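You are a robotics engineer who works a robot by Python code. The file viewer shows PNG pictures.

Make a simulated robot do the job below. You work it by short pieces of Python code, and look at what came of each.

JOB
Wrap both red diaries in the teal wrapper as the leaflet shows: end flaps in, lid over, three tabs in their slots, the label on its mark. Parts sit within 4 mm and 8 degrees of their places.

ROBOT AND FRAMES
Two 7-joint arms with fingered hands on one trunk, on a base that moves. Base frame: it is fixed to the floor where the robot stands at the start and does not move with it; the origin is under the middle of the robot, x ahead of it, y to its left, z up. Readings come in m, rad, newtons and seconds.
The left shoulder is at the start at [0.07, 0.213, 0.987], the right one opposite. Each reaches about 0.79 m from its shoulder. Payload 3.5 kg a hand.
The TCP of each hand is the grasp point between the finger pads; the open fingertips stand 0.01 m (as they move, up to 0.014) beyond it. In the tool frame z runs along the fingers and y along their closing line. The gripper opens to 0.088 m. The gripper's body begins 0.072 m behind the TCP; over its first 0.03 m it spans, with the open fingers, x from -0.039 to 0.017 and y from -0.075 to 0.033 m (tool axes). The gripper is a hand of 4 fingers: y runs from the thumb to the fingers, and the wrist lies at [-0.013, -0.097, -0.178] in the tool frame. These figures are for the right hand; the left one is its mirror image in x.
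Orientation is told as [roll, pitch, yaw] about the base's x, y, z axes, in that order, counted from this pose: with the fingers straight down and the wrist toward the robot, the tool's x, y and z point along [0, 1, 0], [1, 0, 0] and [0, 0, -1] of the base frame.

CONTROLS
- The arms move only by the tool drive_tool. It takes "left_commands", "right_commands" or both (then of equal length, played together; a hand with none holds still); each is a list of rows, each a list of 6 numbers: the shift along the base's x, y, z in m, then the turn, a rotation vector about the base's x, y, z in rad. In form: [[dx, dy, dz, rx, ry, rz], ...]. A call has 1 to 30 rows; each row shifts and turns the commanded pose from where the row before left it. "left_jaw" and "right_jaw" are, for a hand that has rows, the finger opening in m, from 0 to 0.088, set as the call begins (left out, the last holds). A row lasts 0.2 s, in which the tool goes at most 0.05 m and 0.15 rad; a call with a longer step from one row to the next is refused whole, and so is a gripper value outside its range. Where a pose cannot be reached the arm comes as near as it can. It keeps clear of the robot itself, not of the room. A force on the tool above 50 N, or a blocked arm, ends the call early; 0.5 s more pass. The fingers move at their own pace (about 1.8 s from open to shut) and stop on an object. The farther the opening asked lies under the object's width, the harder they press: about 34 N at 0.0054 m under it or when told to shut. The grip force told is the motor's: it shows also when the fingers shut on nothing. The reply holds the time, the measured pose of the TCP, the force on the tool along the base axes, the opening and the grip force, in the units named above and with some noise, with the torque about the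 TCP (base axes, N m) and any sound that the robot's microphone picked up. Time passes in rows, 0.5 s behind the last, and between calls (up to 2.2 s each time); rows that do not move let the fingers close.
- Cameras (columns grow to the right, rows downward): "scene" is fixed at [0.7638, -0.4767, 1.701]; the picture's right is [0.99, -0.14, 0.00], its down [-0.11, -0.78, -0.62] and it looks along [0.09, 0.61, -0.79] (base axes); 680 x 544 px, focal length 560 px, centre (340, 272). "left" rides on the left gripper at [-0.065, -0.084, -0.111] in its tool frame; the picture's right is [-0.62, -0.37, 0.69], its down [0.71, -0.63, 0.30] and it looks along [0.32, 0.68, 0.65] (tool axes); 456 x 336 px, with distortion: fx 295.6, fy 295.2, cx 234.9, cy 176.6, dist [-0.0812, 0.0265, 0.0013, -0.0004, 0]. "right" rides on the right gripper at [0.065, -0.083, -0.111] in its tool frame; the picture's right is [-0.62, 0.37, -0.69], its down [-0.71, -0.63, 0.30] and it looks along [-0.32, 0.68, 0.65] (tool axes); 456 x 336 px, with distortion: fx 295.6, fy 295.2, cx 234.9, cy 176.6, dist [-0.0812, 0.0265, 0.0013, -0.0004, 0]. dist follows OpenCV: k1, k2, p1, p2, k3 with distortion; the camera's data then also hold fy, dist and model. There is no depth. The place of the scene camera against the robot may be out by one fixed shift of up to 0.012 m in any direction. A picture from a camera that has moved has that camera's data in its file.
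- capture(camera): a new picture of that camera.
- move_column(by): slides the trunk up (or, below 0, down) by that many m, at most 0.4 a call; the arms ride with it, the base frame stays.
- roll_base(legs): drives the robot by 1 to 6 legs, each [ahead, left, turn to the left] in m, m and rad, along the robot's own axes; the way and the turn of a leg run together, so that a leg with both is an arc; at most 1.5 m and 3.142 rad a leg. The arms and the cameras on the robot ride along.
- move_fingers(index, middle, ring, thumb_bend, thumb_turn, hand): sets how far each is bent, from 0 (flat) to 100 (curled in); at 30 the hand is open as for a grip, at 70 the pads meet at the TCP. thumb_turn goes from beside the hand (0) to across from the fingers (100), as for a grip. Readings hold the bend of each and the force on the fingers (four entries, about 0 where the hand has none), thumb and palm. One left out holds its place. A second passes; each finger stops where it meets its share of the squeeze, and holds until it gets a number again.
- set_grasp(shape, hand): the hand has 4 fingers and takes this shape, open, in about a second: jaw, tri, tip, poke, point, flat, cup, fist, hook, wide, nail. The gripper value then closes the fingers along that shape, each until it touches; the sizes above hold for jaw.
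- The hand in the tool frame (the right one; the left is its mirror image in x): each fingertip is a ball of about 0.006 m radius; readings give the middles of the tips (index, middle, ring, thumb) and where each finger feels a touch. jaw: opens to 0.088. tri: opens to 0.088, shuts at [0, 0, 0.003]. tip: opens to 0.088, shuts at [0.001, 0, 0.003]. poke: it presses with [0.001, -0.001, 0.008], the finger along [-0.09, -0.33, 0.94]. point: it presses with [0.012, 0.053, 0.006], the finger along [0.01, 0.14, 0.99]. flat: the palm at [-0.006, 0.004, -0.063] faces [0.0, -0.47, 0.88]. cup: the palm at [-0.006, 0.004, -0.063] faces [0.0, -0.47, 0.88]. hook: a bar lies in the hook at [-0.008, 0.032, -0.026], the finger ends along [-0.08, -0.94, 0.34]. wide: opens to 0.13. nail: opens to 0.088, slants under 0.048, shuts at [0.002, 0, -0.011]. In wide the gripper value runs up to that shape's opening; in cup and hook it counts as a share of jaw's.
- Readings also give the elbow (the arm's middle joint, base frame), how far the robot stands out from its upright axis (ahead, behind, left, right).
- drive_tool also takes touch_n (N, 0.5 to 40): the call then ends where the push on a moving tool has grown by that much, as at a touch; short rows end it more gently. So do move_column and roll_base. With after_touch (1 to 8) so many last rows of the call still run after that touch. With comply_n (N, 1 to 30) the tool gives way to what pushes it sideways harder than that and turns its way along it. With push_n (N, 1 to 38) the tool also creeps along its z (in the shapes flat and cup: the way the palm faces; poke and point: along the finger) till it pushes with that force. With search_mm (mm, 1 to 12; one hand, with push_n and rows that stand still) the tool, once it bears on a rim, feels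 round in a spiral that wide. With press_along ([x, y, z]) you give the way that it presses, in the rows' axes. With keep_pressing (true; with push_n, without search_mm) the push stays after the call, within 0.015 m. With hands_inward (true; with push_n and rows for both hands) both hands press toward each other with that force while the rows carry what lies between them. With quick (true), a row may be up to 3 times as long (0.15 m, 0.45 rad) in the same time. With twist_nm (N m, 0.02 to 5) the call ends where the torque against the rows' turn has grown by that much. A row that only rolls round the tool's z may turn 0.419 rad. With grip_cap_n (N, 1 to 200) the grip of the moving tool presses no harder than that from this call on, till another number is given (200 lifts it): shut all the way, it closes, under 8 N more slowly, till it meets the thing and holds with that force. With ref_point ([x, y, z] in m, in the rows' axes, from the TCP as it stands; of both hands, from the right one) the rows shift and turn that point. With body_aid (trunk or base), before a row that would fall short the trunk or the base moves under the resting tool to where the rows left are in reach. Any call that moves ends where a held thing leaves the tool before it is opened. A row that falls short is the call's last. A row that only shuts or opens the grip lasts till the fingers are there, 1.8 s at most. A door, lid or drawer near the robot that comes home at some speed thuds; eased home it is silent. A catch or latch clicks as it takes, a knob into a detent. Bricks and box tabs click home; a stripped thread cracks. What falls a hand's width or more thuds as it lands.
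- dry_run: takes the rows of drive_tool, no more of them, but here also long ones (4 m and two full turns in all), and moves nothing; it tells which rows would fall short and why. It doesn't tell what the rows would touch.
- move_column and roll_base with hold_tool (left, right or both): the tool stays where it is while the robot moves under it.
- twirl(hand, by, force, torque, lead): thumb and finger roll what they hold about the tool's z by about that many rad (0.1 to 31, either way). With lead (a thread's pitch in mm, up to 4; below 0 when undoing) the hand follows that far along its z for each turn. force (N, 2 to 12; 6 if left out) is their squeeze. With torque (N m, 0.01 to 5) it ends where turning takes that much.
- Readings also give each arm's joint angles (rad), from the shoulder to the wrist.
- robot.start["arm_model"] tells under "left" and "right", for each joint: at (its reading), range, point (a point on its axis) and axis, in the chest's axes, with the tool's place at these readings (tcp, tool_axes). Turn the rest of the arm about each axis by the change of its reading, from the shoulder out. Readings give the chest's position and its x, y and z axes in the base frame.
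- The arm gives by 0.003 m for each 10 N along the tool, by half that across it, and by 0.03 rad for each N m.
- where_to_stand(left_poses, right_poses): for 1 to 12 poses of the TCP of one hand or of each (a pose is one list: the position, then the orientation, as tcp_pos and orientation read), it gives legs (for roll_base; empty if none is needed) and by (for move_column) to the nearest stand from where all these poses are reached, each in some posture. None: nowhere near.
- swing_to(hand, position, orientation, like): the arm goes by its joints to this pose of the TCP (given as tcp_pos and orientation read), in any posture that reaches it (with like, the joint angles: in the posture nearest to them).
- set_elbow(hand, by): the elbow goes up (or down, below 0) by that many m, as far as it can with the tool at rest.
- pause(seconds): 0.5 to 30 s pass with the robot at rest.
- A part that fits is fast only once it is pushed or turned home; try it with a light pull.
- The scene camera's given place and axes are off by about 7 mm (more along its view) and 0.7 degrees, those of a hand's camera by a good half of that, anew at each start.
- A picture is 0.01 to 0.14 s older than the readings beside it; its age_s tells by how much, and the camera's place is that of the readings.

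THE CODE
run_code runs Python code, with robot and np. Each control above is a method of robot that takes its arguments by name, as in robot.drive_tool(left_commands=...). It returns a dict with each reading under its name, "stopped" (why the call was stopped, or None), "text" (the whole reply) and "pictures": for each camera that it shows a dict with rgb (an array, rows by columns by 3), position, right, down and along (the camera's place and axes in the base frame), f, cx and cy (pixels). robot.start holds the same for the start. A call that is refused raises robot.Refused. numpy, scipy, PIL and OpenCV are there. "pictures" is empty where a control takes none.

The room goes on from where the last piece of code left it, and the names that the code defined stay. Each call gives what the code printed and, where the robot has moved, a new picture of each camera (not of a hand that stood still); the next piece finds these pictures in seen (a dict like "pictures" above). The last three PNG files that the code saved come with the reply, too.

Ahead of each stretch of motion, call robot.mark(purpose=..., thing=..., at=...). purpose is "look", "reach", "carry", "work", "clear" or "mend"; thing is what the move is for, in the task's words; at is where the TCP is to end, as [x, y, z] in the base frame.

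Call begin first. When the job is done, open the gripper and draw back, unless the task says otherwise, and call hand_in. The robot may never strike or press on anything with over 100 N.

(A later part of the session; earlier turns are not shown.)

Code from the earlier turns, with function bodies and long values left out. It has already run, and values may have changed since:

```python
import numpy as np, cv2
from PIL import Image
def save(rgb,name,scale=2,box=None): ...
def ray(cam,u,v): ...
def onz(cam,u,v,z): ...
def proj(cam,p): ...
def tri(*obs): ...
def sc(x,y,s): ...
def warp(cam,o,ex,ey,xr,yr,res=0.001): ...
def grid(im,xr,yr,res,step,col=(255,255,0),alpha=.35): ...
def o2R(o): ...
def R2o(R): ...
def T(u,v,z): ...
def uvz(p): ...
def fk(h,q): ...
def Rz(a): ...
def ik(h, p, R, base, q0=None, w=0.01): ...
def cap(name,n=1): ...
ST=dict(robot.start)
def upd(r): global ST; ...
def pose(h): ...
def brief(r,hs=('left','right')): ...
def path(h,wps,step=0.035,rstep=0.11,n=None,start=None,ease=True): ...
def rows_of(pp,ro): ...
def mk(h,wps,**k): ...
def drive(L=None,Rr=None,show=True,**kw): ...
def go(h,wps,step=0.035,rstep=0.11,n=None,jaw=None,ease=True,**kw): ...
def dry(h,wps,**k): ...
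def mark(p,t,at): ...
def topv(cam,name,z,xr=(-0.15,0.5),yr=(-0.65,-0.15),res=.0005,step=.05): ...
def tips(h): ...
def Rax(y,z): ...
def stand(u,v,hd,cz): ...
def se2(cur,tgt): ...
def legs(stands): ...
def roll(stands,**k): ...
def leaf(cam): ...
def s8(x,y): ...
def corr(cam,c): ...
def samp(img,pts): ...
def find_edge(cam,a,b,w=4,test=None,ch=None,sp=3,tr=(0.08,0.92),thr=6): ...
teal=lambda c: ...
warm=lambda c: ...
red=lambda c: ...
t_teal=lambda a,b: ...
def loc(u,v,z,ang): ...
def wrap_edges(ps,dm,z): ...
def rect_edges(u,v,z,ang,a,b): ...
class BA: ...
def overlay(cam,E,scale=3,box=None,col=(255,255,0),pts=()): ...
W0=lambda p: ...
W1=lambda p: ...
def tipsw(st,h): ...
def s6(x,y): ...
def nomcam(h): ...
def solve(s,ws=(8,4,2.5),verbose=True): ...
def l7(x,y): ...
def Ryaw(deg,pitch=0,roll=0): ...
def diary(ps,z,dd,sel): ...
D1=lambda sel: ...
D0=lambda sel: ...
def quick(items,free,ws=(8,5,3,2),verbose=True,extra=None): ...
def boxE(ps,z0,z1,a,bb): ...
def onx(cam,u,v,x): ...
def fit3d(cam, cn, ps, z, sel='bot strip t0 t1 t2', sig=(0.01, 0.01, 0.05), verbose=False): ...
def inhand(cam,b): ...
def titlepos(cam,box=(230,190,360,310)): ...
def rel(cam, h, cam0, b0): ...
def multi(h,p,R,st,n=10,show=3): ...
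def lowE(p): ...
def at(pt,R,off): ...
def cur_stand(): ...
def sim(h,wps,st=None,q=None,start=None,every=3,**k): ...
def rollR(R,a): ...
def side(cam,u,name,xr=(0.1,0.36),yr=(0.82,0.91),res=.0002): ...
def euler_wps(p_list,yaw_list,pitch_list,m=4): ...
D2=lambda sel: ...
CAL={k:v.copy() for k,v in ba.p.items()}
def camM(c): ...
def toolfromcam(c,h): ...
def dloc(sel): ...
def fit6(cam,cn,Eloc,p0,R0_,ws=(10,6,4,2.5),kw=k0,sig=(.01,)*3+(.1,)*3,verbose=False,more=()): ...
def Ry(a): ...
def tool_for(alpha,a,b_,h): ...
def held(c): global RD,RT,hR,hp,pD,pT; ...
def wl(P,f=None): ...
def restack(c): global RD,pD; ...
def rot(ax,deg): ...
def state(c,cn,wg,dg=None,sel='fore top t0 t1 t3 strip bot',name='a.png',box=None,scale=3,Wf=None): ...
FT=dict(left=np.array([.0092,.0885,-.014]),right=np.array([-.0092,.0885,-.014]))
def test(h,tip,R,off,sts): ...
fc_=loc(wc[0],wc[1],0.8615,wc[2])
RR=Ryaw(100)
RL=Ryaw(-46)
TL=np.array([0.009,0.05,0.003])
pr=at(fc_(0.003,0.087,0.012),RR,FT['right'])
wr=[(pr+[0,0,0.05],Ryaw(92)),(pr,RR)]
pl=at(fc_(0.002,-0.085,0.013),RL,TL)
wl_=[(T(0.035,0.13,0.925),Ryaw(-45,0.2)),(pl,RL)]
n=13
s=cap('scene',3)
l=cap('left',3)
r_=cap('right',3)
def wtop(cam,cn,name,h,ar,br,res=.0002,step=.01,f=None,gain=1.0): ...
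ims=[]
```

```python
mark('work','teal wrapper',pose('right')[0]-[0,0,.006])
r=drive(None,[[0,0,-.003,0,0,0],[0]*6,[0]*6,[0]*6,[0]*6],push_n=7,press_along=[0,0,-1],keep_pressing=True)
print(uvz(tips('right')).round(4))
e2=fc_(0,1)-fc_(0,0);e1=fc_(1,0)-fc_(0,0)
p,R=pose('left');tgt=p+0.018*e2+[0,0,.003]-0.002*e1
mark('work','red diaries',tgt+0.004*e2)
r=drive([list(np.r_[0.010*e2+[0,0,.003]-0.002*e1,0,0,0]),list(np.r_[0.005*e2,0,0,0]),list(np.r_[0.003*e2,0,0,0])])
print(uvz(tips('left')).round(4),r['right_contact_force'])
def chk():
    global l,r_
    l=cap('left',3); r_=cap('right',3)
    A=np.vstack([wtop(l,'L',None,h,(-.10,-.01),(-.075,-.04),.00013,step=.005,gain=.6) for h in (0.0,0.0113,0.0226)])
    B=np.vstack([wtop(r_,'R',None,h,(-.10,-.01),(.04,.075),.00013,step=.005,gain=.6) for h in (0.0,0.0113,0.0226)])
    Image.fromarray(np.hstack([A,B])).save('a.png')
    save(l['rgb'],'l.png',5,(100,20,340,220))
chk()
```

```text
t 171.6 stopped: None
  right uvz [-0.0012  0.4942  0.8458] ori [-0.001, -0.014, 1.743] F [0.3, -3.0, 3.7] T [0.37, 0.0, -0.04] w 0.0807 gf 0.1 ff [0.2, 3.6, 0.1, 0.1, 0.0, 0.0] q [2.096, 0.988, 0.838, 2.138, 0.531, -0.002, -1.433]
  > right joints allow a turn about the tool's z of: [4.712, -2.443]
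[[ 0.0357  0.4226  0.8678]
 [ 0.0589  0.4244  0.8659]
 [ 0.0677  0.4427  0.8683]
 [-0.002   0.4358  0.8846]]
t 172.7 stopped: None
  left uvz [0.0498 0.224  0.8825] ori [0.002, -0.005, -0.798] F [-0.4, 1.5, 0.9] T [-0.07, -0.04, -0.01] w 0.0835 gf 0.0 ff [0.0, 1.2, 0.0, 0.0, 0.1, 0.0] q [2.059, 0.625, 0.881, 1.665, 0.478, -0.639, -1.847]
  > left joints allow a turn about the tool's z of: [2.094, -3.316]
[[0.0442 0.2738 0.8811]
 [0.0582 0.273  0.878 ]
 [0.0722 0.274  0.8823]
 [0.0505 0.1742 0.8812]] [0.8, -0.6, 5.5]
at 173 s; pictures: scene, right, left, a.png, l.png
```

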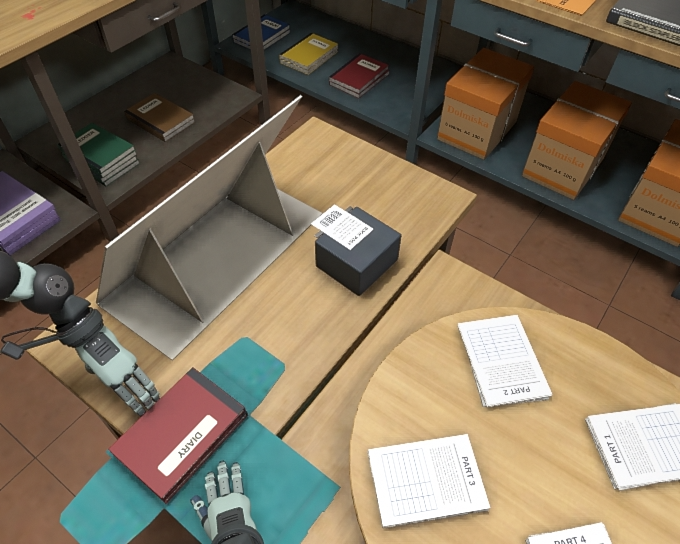

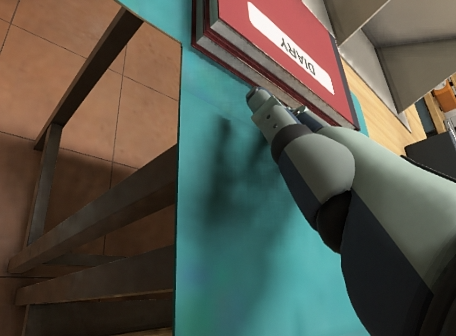

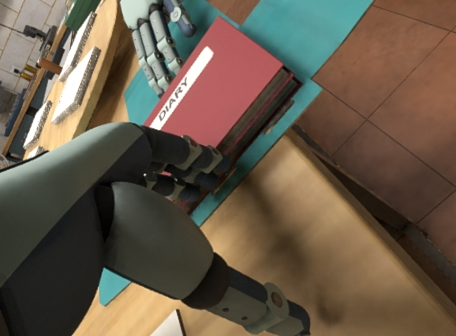

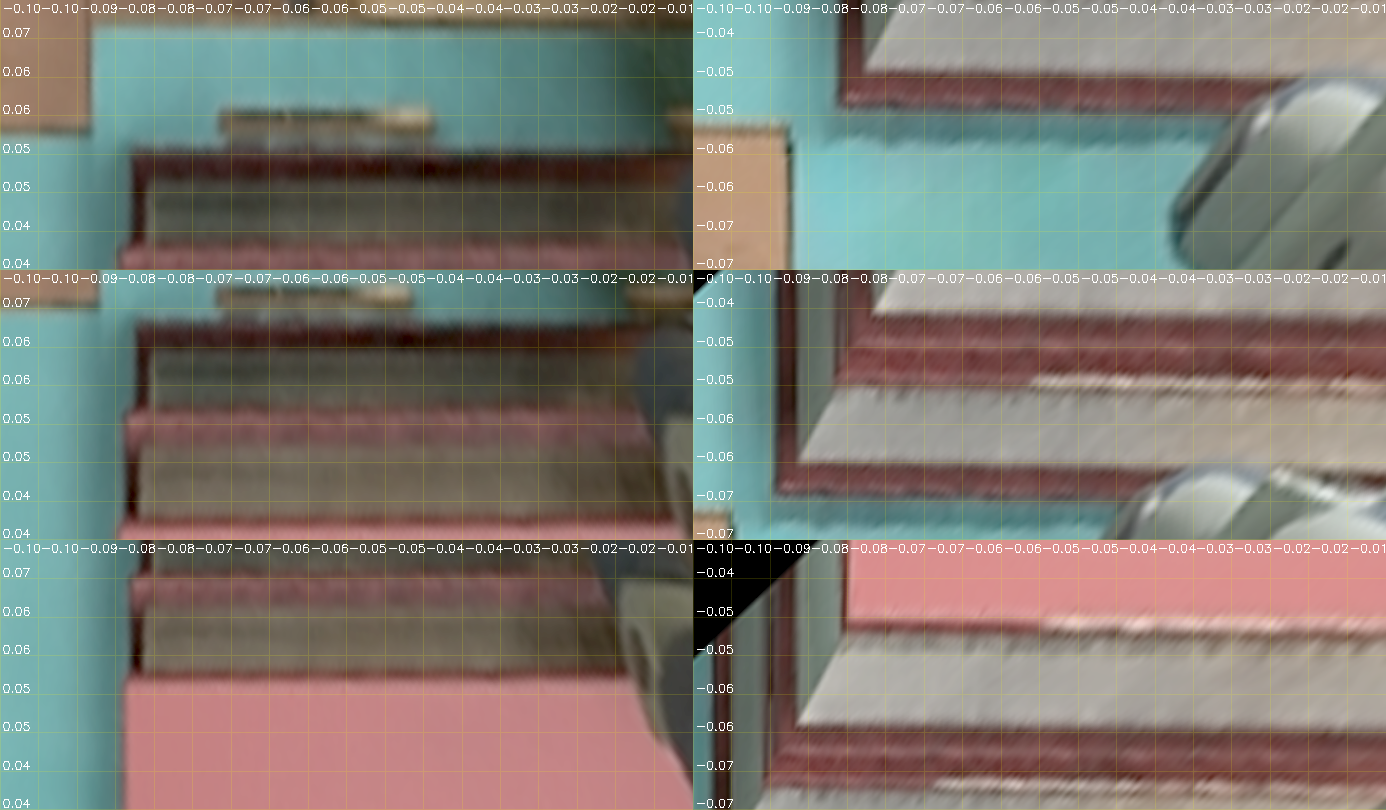

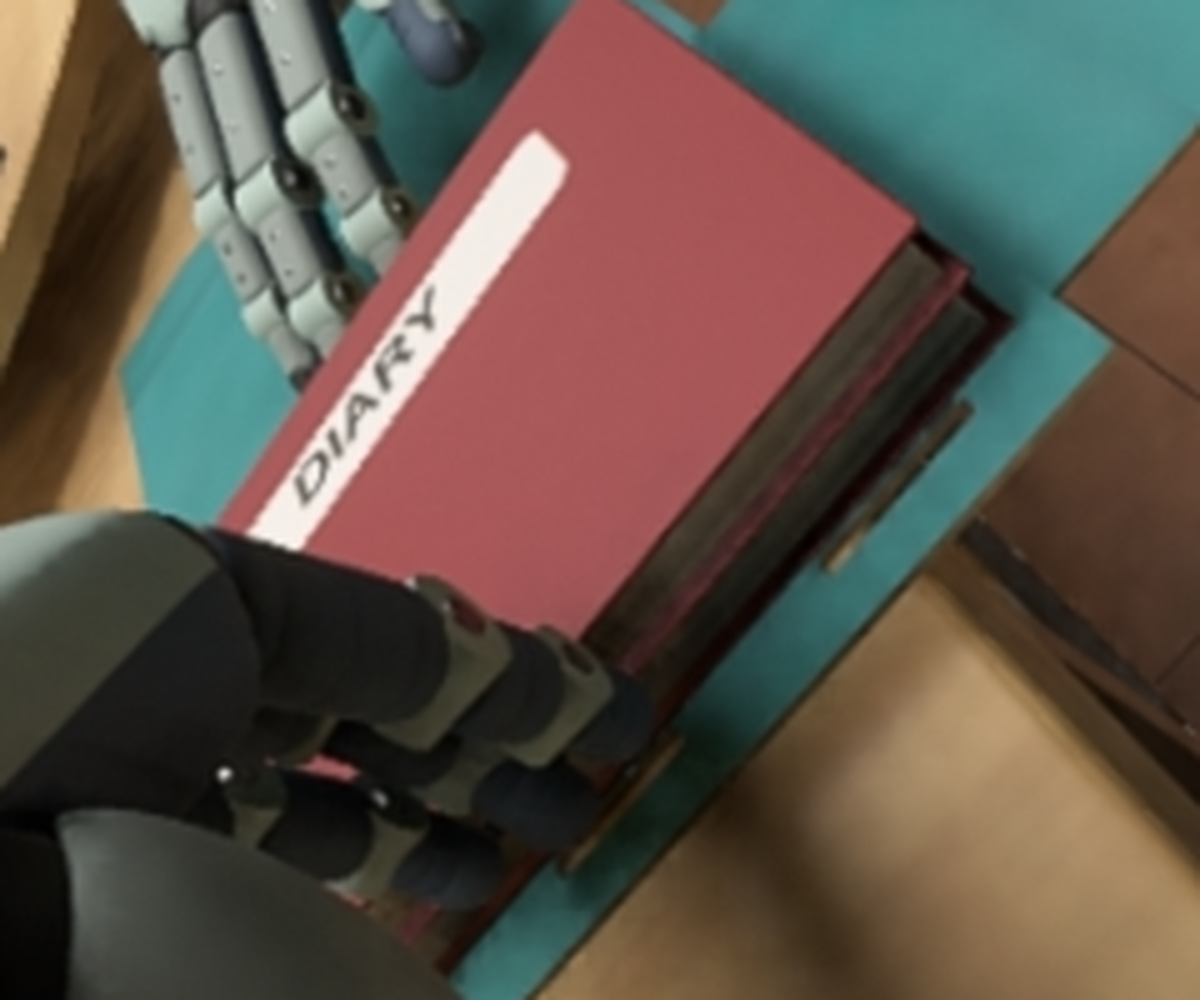

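```python
RING=np.array([0.0267,0.0821,-0.0213]);RN=Ryaw(-46,-0.2)
def npeg(a,b,h,R=RN): return at(fc_(a,b,h),R,RING)
pre=npeg(-0.1485,-0.075,-0.025)
w1=[(T(0.02,0.20,0.89),Ryaw(-46,0)),(T(-0.075,0.185,0.872),Ryaw(-46,-0.08)),(pre,RN)]
q=sim('left',w1)
arc=[]
for th in np.radians([0,15,30,45,60,75,90]):
    r0=0.06;off=0.009
    a=-0.0885-r0*np.cos(th)-off*np.sin(th);h=r0*np.sin(th)-off*np.cos(th)
    arc.append((a,h))
print(np.round(arc,4))
w2=[(npeg(-0.1485,-0.03,-0.022),RN)]+[(npeg(a,-0.028,h),RN) for a,h in arc[1:]]+[(npeg(-0.07,-0.028,0.06),RN),(npeg(-0.05,-0.028,0.036),RN)]
q=sim('left',w2,q=q,start=(pre,RN),step=0.02,every=2)
```

```text
0 [ 2.05  0.62  0.88  1.66  0.48 -0.64 -1.85] 0.0000 0.000 tcp [0.05  0.224 0.882] j6 [0.06 0.13 1.06] j5 [0.02 0.1  1.11] elb [-0.14 -0.03  1.19]
3 [ 2.17  0.85  0.83  1.96  0.52 -0.55 -1.87] 0.0000 0.000 tcp [-0.016  0.192  0.887] j6 [-0.    0.09  1.06] j5 [-0.04  0.06  1.12] elb [-0.19 -0.09  1.19]
6 [ 2.15  1.11  0.73  2.25  0.48 -0.38 -1.98] 0.0000 0.000 tcp [-0.098  0.185  0.848] j6 [-0.08  0.07  1.01] j5 [-0.11  0.03  1.07] elb [-0.24 -0.14  1.15]
8 [ 1.98  1.14  0.67  2.24  0.35 -0.32 -2.13] 0.0000 0.000 tcp [-0.115  0.187  0.799] j6 [-0.1   0.06  0.95] j5 [-0.12  0.01  1.01] elb [-0.23 -0.14  1.12]
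[[-0.1485 -0.009 ]
 [-0.1488  0.0068]
 [-0.145   0.0222]
 [-0.1373  0.0361]
 [-0.1263  0.0475]
 [-0.1127  0.0556]
 [-0.0975  0.06  ]]
0 [ 1.98  1.14  0.67  2.24  0.35 -0.32 -2.13] 0.0000 0.000 tcp [-0.115  0.187  0.799] j6 [-0.1   0.06  0.95] j5 [-0.12  0.01  1.01] elb [-0.23 -0.14  1.12]
2 [ 1.92  1.04  0.72  2.26  0.29 -0.23 -2.05] 0.0000 0.000 tcp [-0.116  0.219  0.8  ] j6 [-0.1   0.09  0.96] j5 [-0.11  0.04  1.01] elb [-0.21 -0.12  1.13]
4 [ 1.93  1.    0.74  2.28  0.28 -0.2  -2.  ] 0.0000 0.000 tcp [-0.116  0.233  0.809] j6 [-0.1   0.1   0.96] j5 [-0.11  0.05  1.02] elb [-0.2  -0.12  1.13]
6 [ 2.06  1.03  0.79  2.32  0.35 -0.27 -1.89] 0.0000 0.000 tcp [-0.111  0.234  0.852] j6 [-0.1   0.1   1.01] j5 [-0.11  0.06  1.06] elb [-0.21 -0.12  1.15]
8 [ 2.11  0.99  0.84  2.23  0.37 -0.38 -1.82] 0.0000 0.000 tcp [-0.081  0.235  0.88 ] j6 [-0.07  0.1   1.03] j5 [-0.09  0.06  1.08] elb [-0.21 -0.11  1.16]
10 [ 2.09  0.92  0.86  2.09  0.35 -0.46 -1.82] 0.0000 0.000 tcp [-0.045  0.235  0.884] j6 [-0.03  0.11  1.04] j5 [-0.06  0.06  1.09] elb [-0.19 -0.1   1.17]
12 [ 2.04  0.87  0.86  1.99  0.33 -0.49 -1.84] 0.0000 0.000 tcp [-0.024  0.236  0.873] j6 [-0.01  0.11  1.03] j5 [-0.04  0.06  1.08] elb [-0.18 -0.09  1.16]
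13 [ 2.    0.85  0.85  1.96  0.31 -0.49 -1.86] 0.0000 0.000 tcp [-0.018  0.236  0.86 ] j6 [-0.    0.11  1.02] j5 [-0.03  0.06  1.06] elb [-0.17 -0.09  1.16]
at 173 s; pictures: none, as the robot has not moved
```

```python
mark('reach','near end flap',pre)
r=go('left',w1,step=0.03)
r=upd(robot.set_grasp(shape='flat',hand='left'));brief(r)
print(uvz(tips('left')).round(4))
s=cap('scene',2); l=cap('left',2)
save(s['rgb'],'s.png',4,(0,280,340,544)); save(l['rgb'],'l.png',3)
```

```text
t 175.7 stopped: None
  left uvz [-0.1167  0.1866  0.8005] ori [-0.001, -0.194, -0.799] F [0.3, -0.8, 0.1] T [-0.03, 0.01, 0.01] w 0.0899 gf 0.1 ff [0.1, 0.0, 0.0, 0.0, 0.0, 0.0] q [1.995, 1.141, 0.677, 2.241, 0.363, -0.318, -2.124]
  > left joints allow a turn about the tool's z of: [1.745, -0.698]
t 176.6 stopped: None
  left uvz [-0.117   0.1866  0.8004] ori [-0.001, -0.194, -0.799] F [-0.3, 0.4, -0.9] T [-0.03, -0.01, -0.02] w 0.0806 gf 0.0 ff [0.0, 0.1, 0.1, 0.0, 0.0, 0.0] q [1.995, 1.141, 0.677, 2.243, 0.363, -0.318, -2.124]
  right uvz [0.0023 0.4918 0.8466] ori [-0.004, -0.028, 1.745] F [-0.4, 1.1, 7.4] T [0.64, 0.04, -0.01] w 0.0001 gf 0.0 ff [0.3, 6.8, 0.1, 0.1, 0.0, 0.0] q [2.096, 0.993, 0.84, 2.136, 0.52, -0.002, -1.438]
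[[-0.1268  0.2611  0.8337]
 [-0.109   0.2686  0.8287]
 [-0.0918  0.26    0.8304]
 [-0.1574  0.2204  0.8451]]
at 177 s; pictures: scene, right, left, s.png, l.png
```

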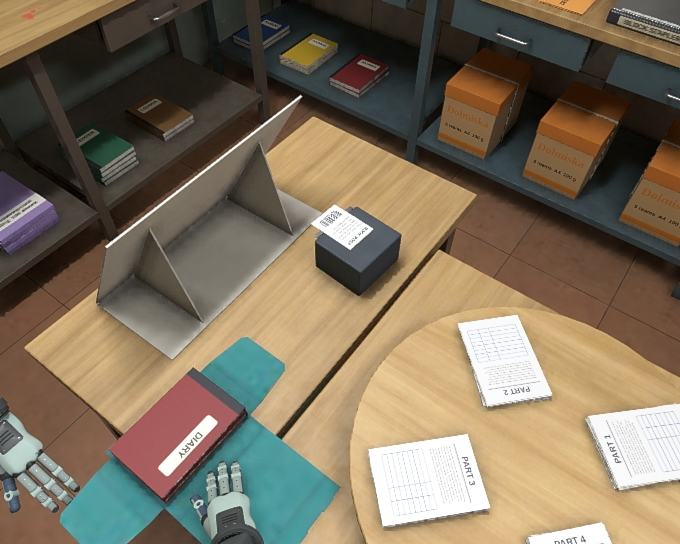

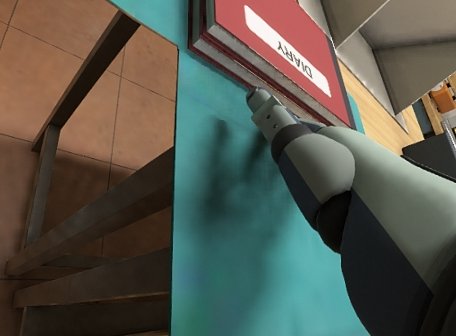

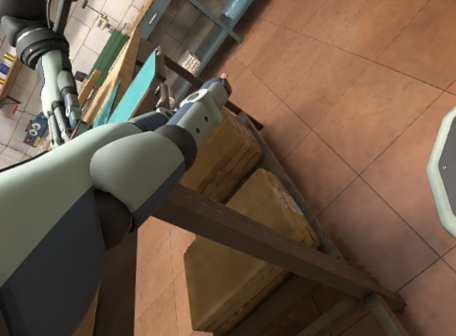

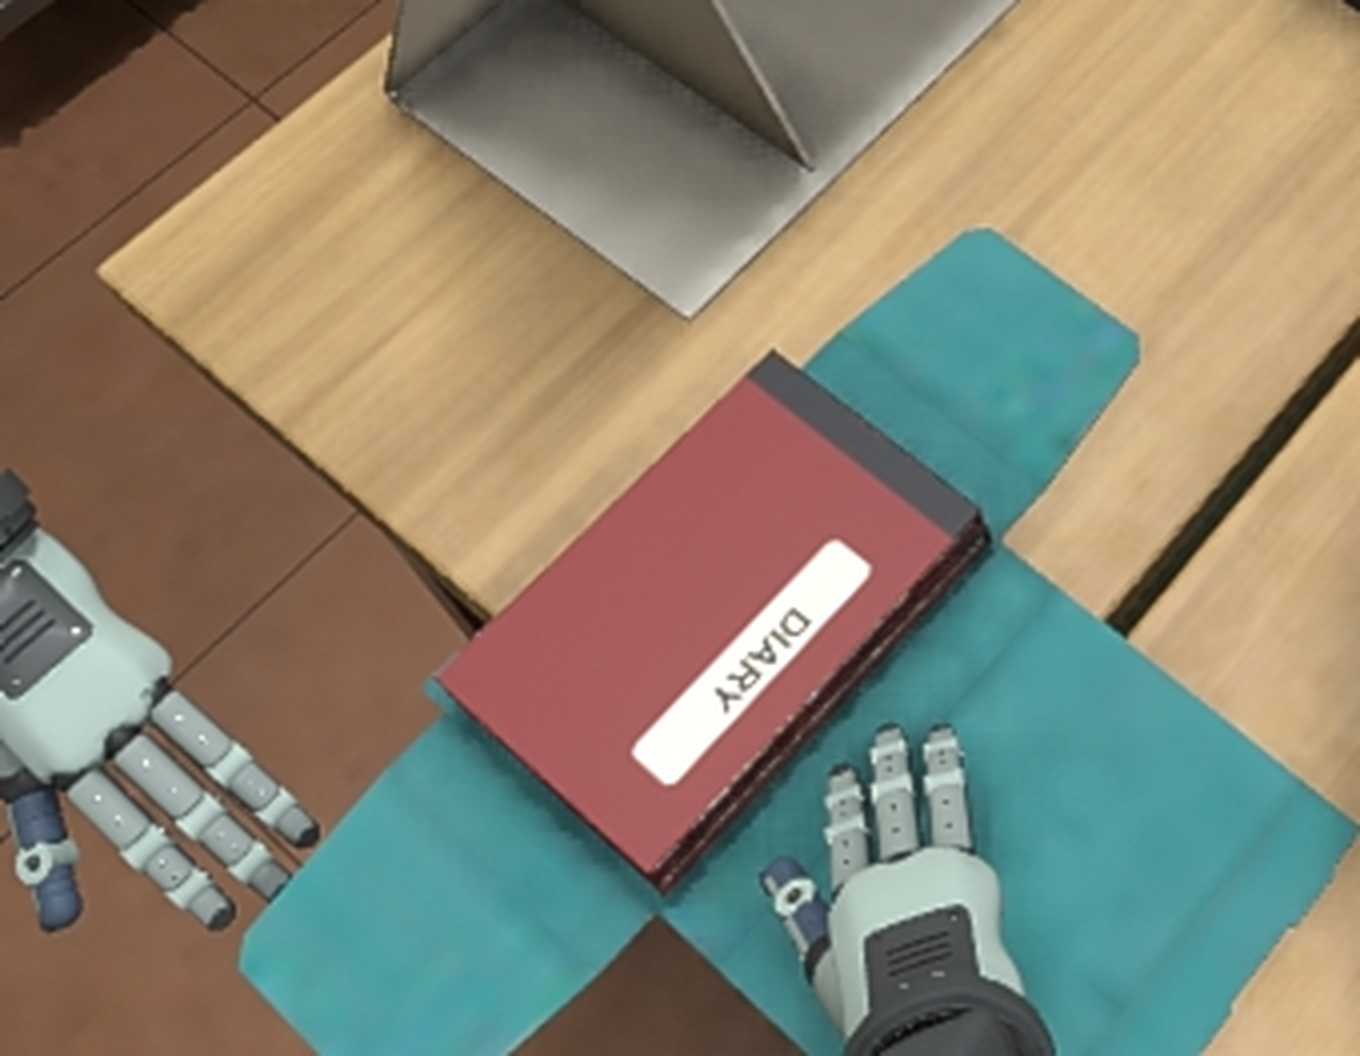

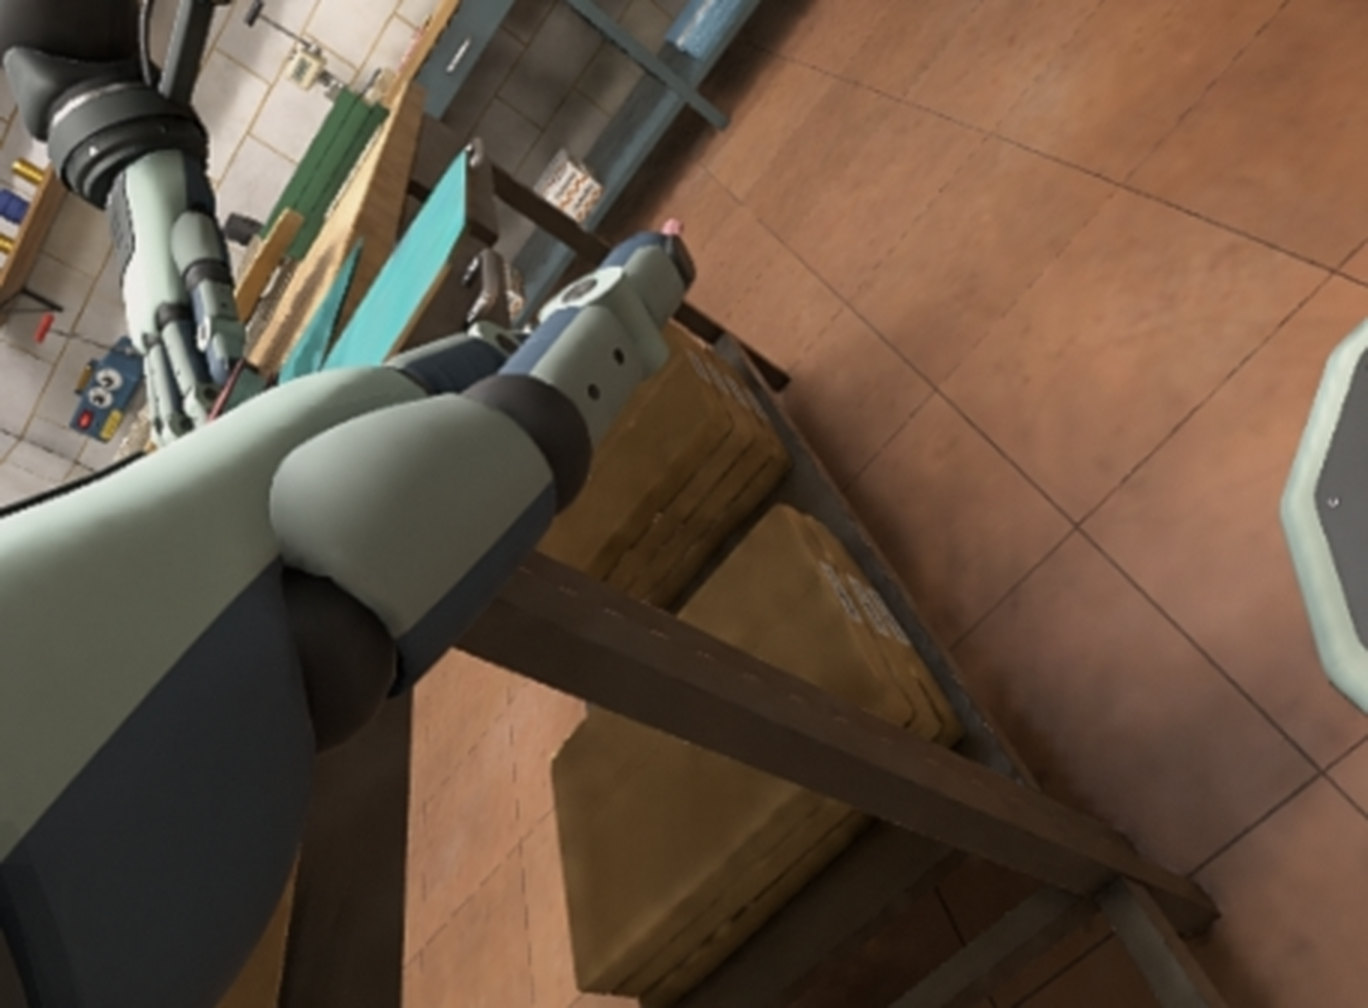

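```python
print(ST['left_fingertips']);RING=np.array(ST['left_fingertips'][2])
w2=[(npeg(-0.1485,-0.034,-0.024),RN)]+[(npeg(a,-0.028,h),RN) for a,h in arc[1:]]
mark('work','near end flap',w2[-1][0])
r=go('left',w2,step=0.016)
print(uvz(tips('left')).round(4),r['right_contact_force'],r.get('left_touch'))
s=cap('scene',2); l=cap('left',2); r_=cap('right',2)
save(s['rgb'],'s.png',4,(0,280,340,544)); save(l['rgb'],'l.png',3); save(r_['rgb'],'r.png',3)
```

```text
[[-0.0088, 0.0796, -0.0183], [0.0091, 0.0858, -0.012], [0.0262, 0.0775, -0.0154], [-0.0399, 0.0423, -0.0372]]
t 179.7 stopped: None
  left uvz [-0.0643  0.2391  0.8874] ori [0.003, -0.202, -0.812] F [-0.6, -0.1, -0.6] T [0.03, 0.0, -0.07] w 0.0806 gf 0.0 ff [0.0, 0.0, 0.8, 0.0, 0.0, 0.1] q [2.105, 0.948, 0.876, 2.159, 0.375, -0.428, -1.81]
  > left joints allow a turn about the tool's z of: [1.92, -1.047]
[[-0.076   0.3131  0.9241]
 [-0.0573  0.323   0.921 ]
 [-0.0398  0.3161  0.9237]
 [-0.0995  0.2776  0.9365]] [0.3, 0.7, 7.5] [None, None, [0.033, 0.072, -0.0308], None]
at 180 s; pictures: scene, left, s.png, l.png, r.png
```

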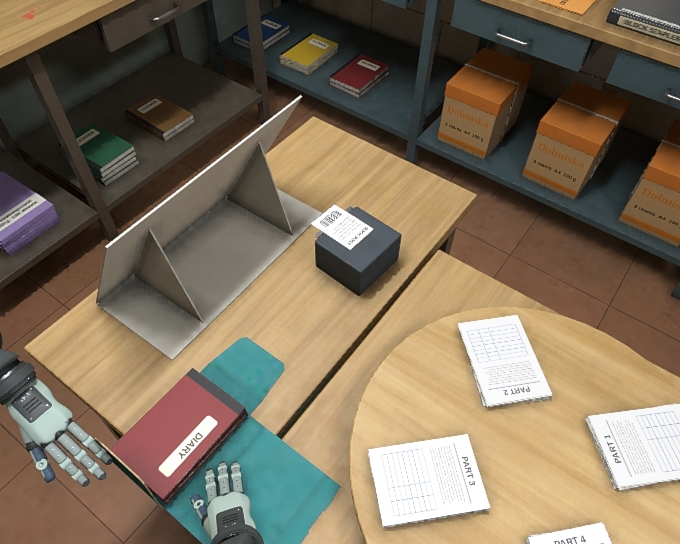

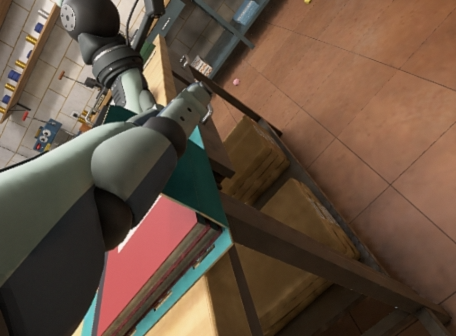

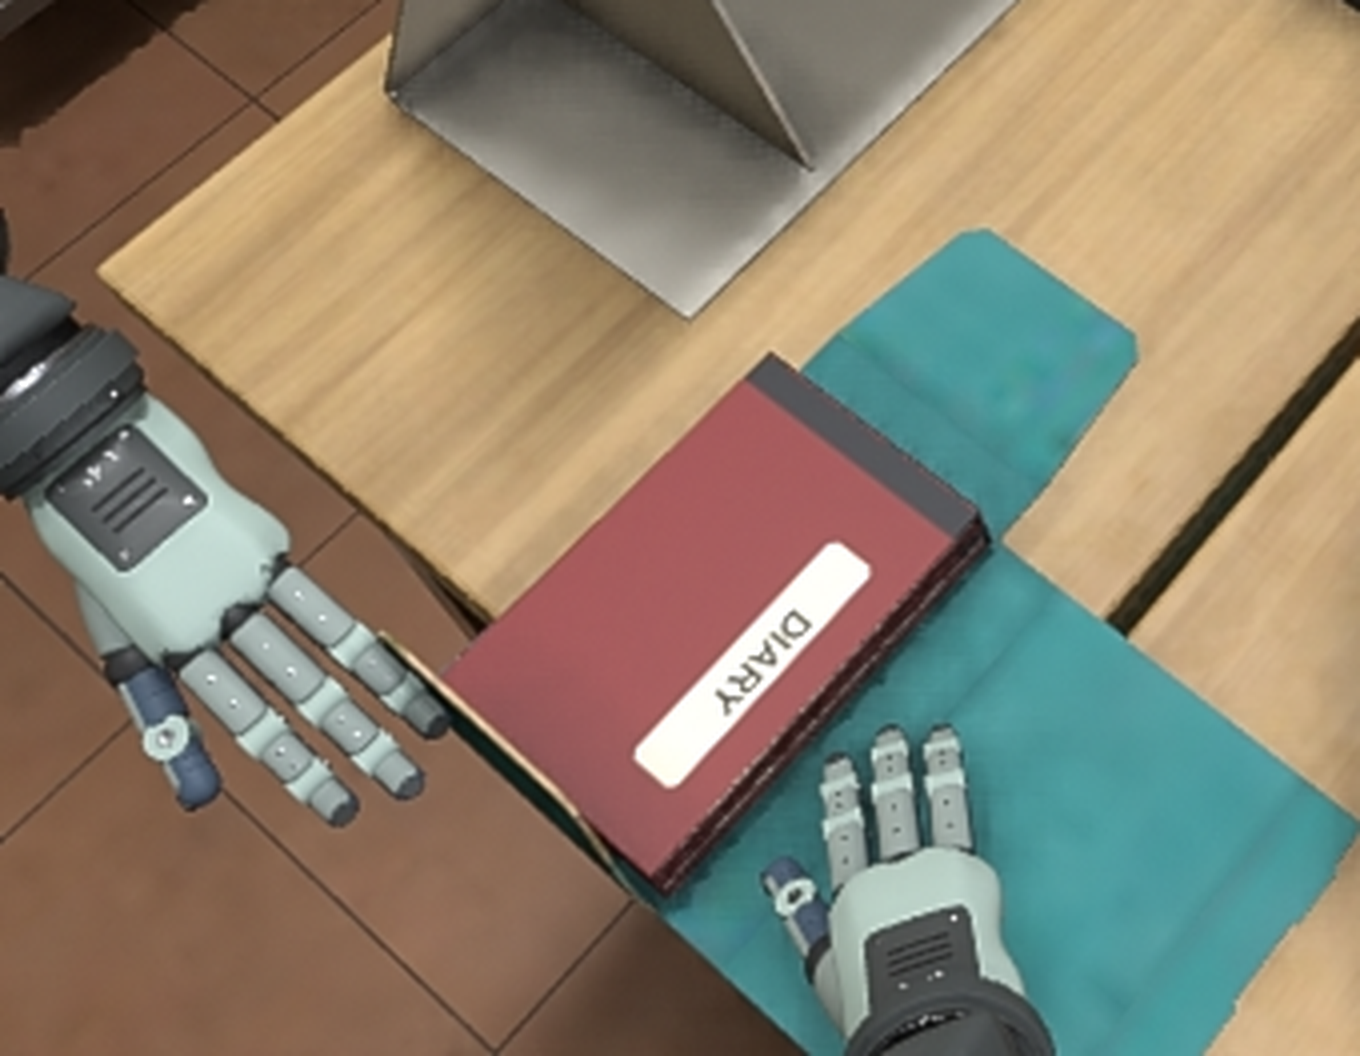

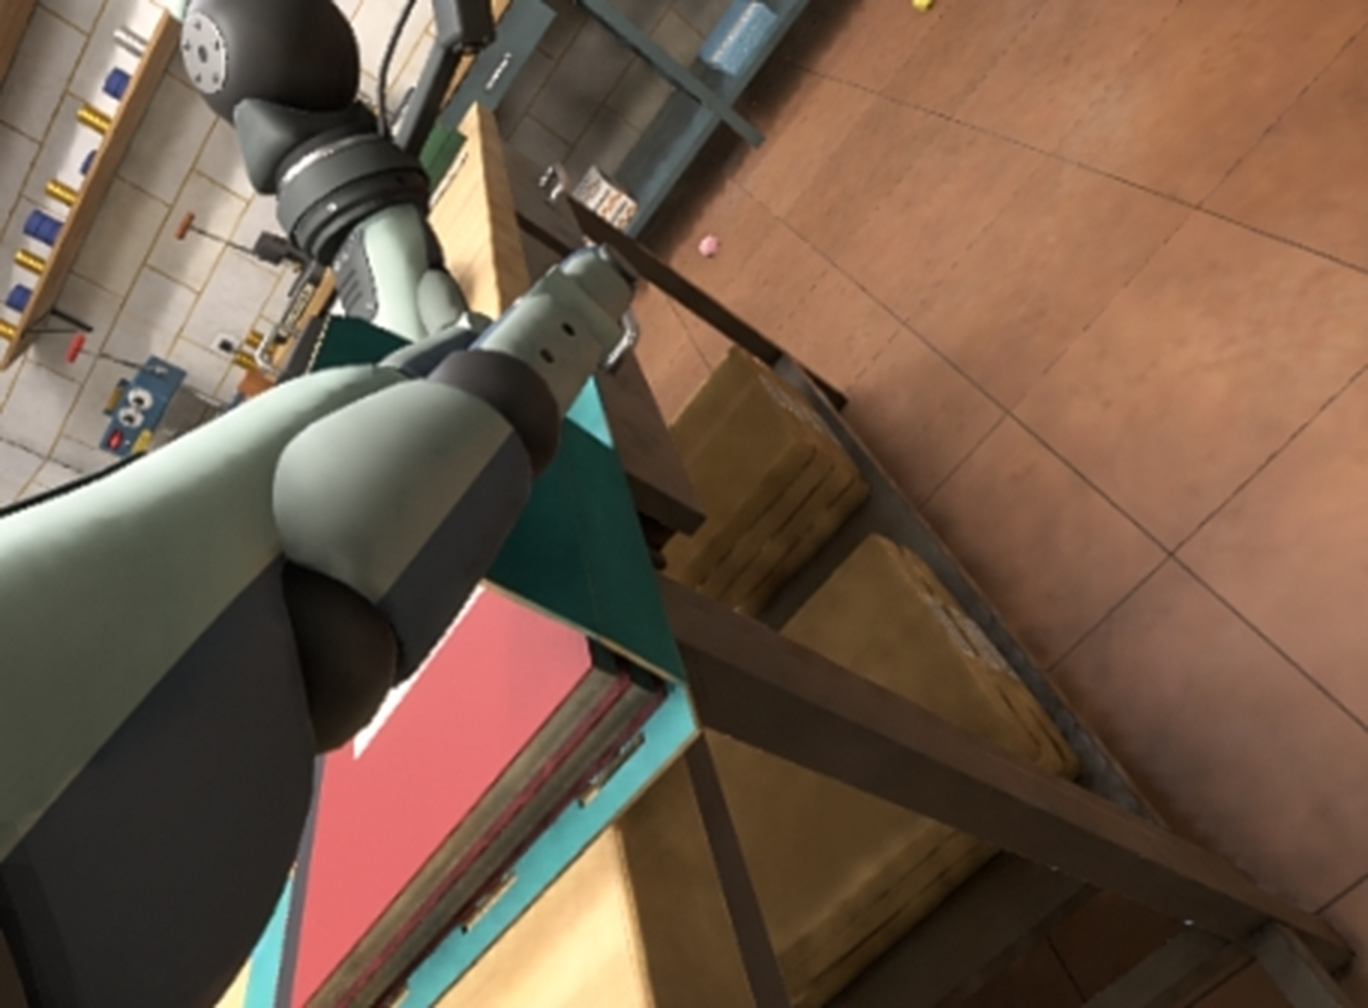

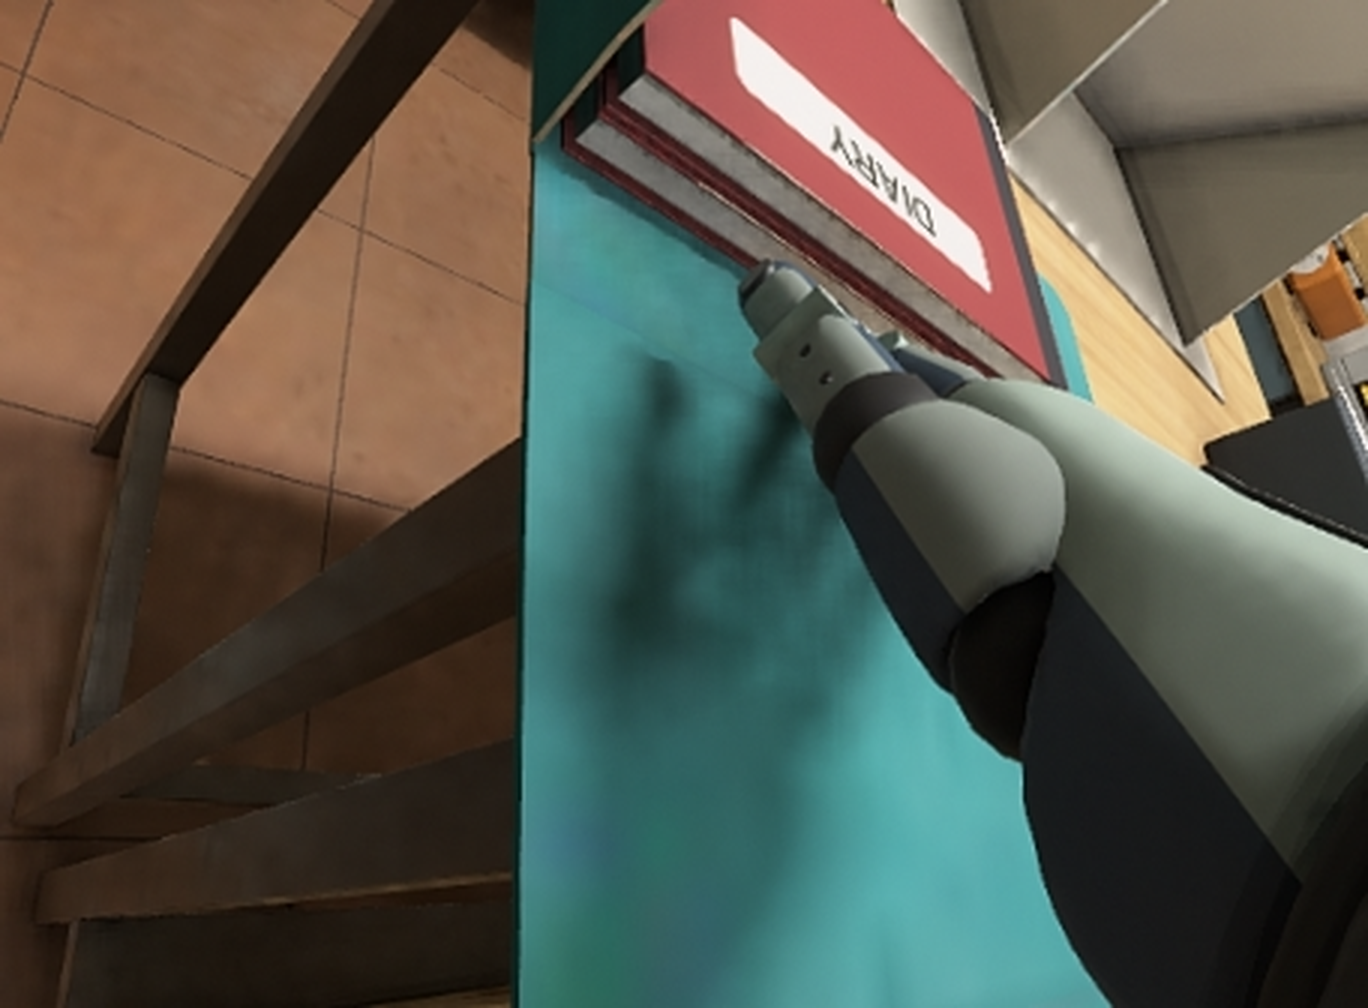

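```python
w3=[(npeg(-0.08,-0.024,0.066),RN),(npeg(-0.061,-0.018,0.058),RN),(npeg(-0.050,-0.014,0.045),RN),(npeg(-0.046,-0.013,0.035),RN)]
mark('work','near end flap',w3[-1][0])
r=go('left',w3,step=0.012)
print(uvz(tips('left')).round(4),r['right_contact_force'],r.get('left_touch'))
s=cap('scene',2); l=cap('left',2); r_=cap('right',2)
save(s['rgb'],'s.png',4,(0,280,340,544)); save(l['rgb'],'l.png',3); save(r_['rgb'],'r.png',6,(150,0,380,150))
```

```text
t 181.4 stopped: None
  left uvz [-0.0122  0.2531  0.8697] ori [0.002, -0.205, -0.804] F [-0.2, 0.2, 1.5] T [-0.12, -0.18, -0.04] w 0.0806 gf 0.1 ff [0.0, 0.0, 1.7, 0.0, 0.1, 0.1] q [1.998, 0.796, 0.887, 1.939, 0.293, -0.482, -1.817]
  > left joints allow a turn about the tool's z of: [2.094, -5.236]
[[-0.0233  0.327   0.9066]
 [-0.0045  0.3368  0.9035]
 [ 0.015   0.3299  0.9068]
 [-0.047   0.2916  0.9189]] [1.0, 0.9, 7.5] [None, None, [0.0297, 0.0818, -0.0169], None]
at 182 s; pictures: scene, left, s.png, l.png, r.png
```

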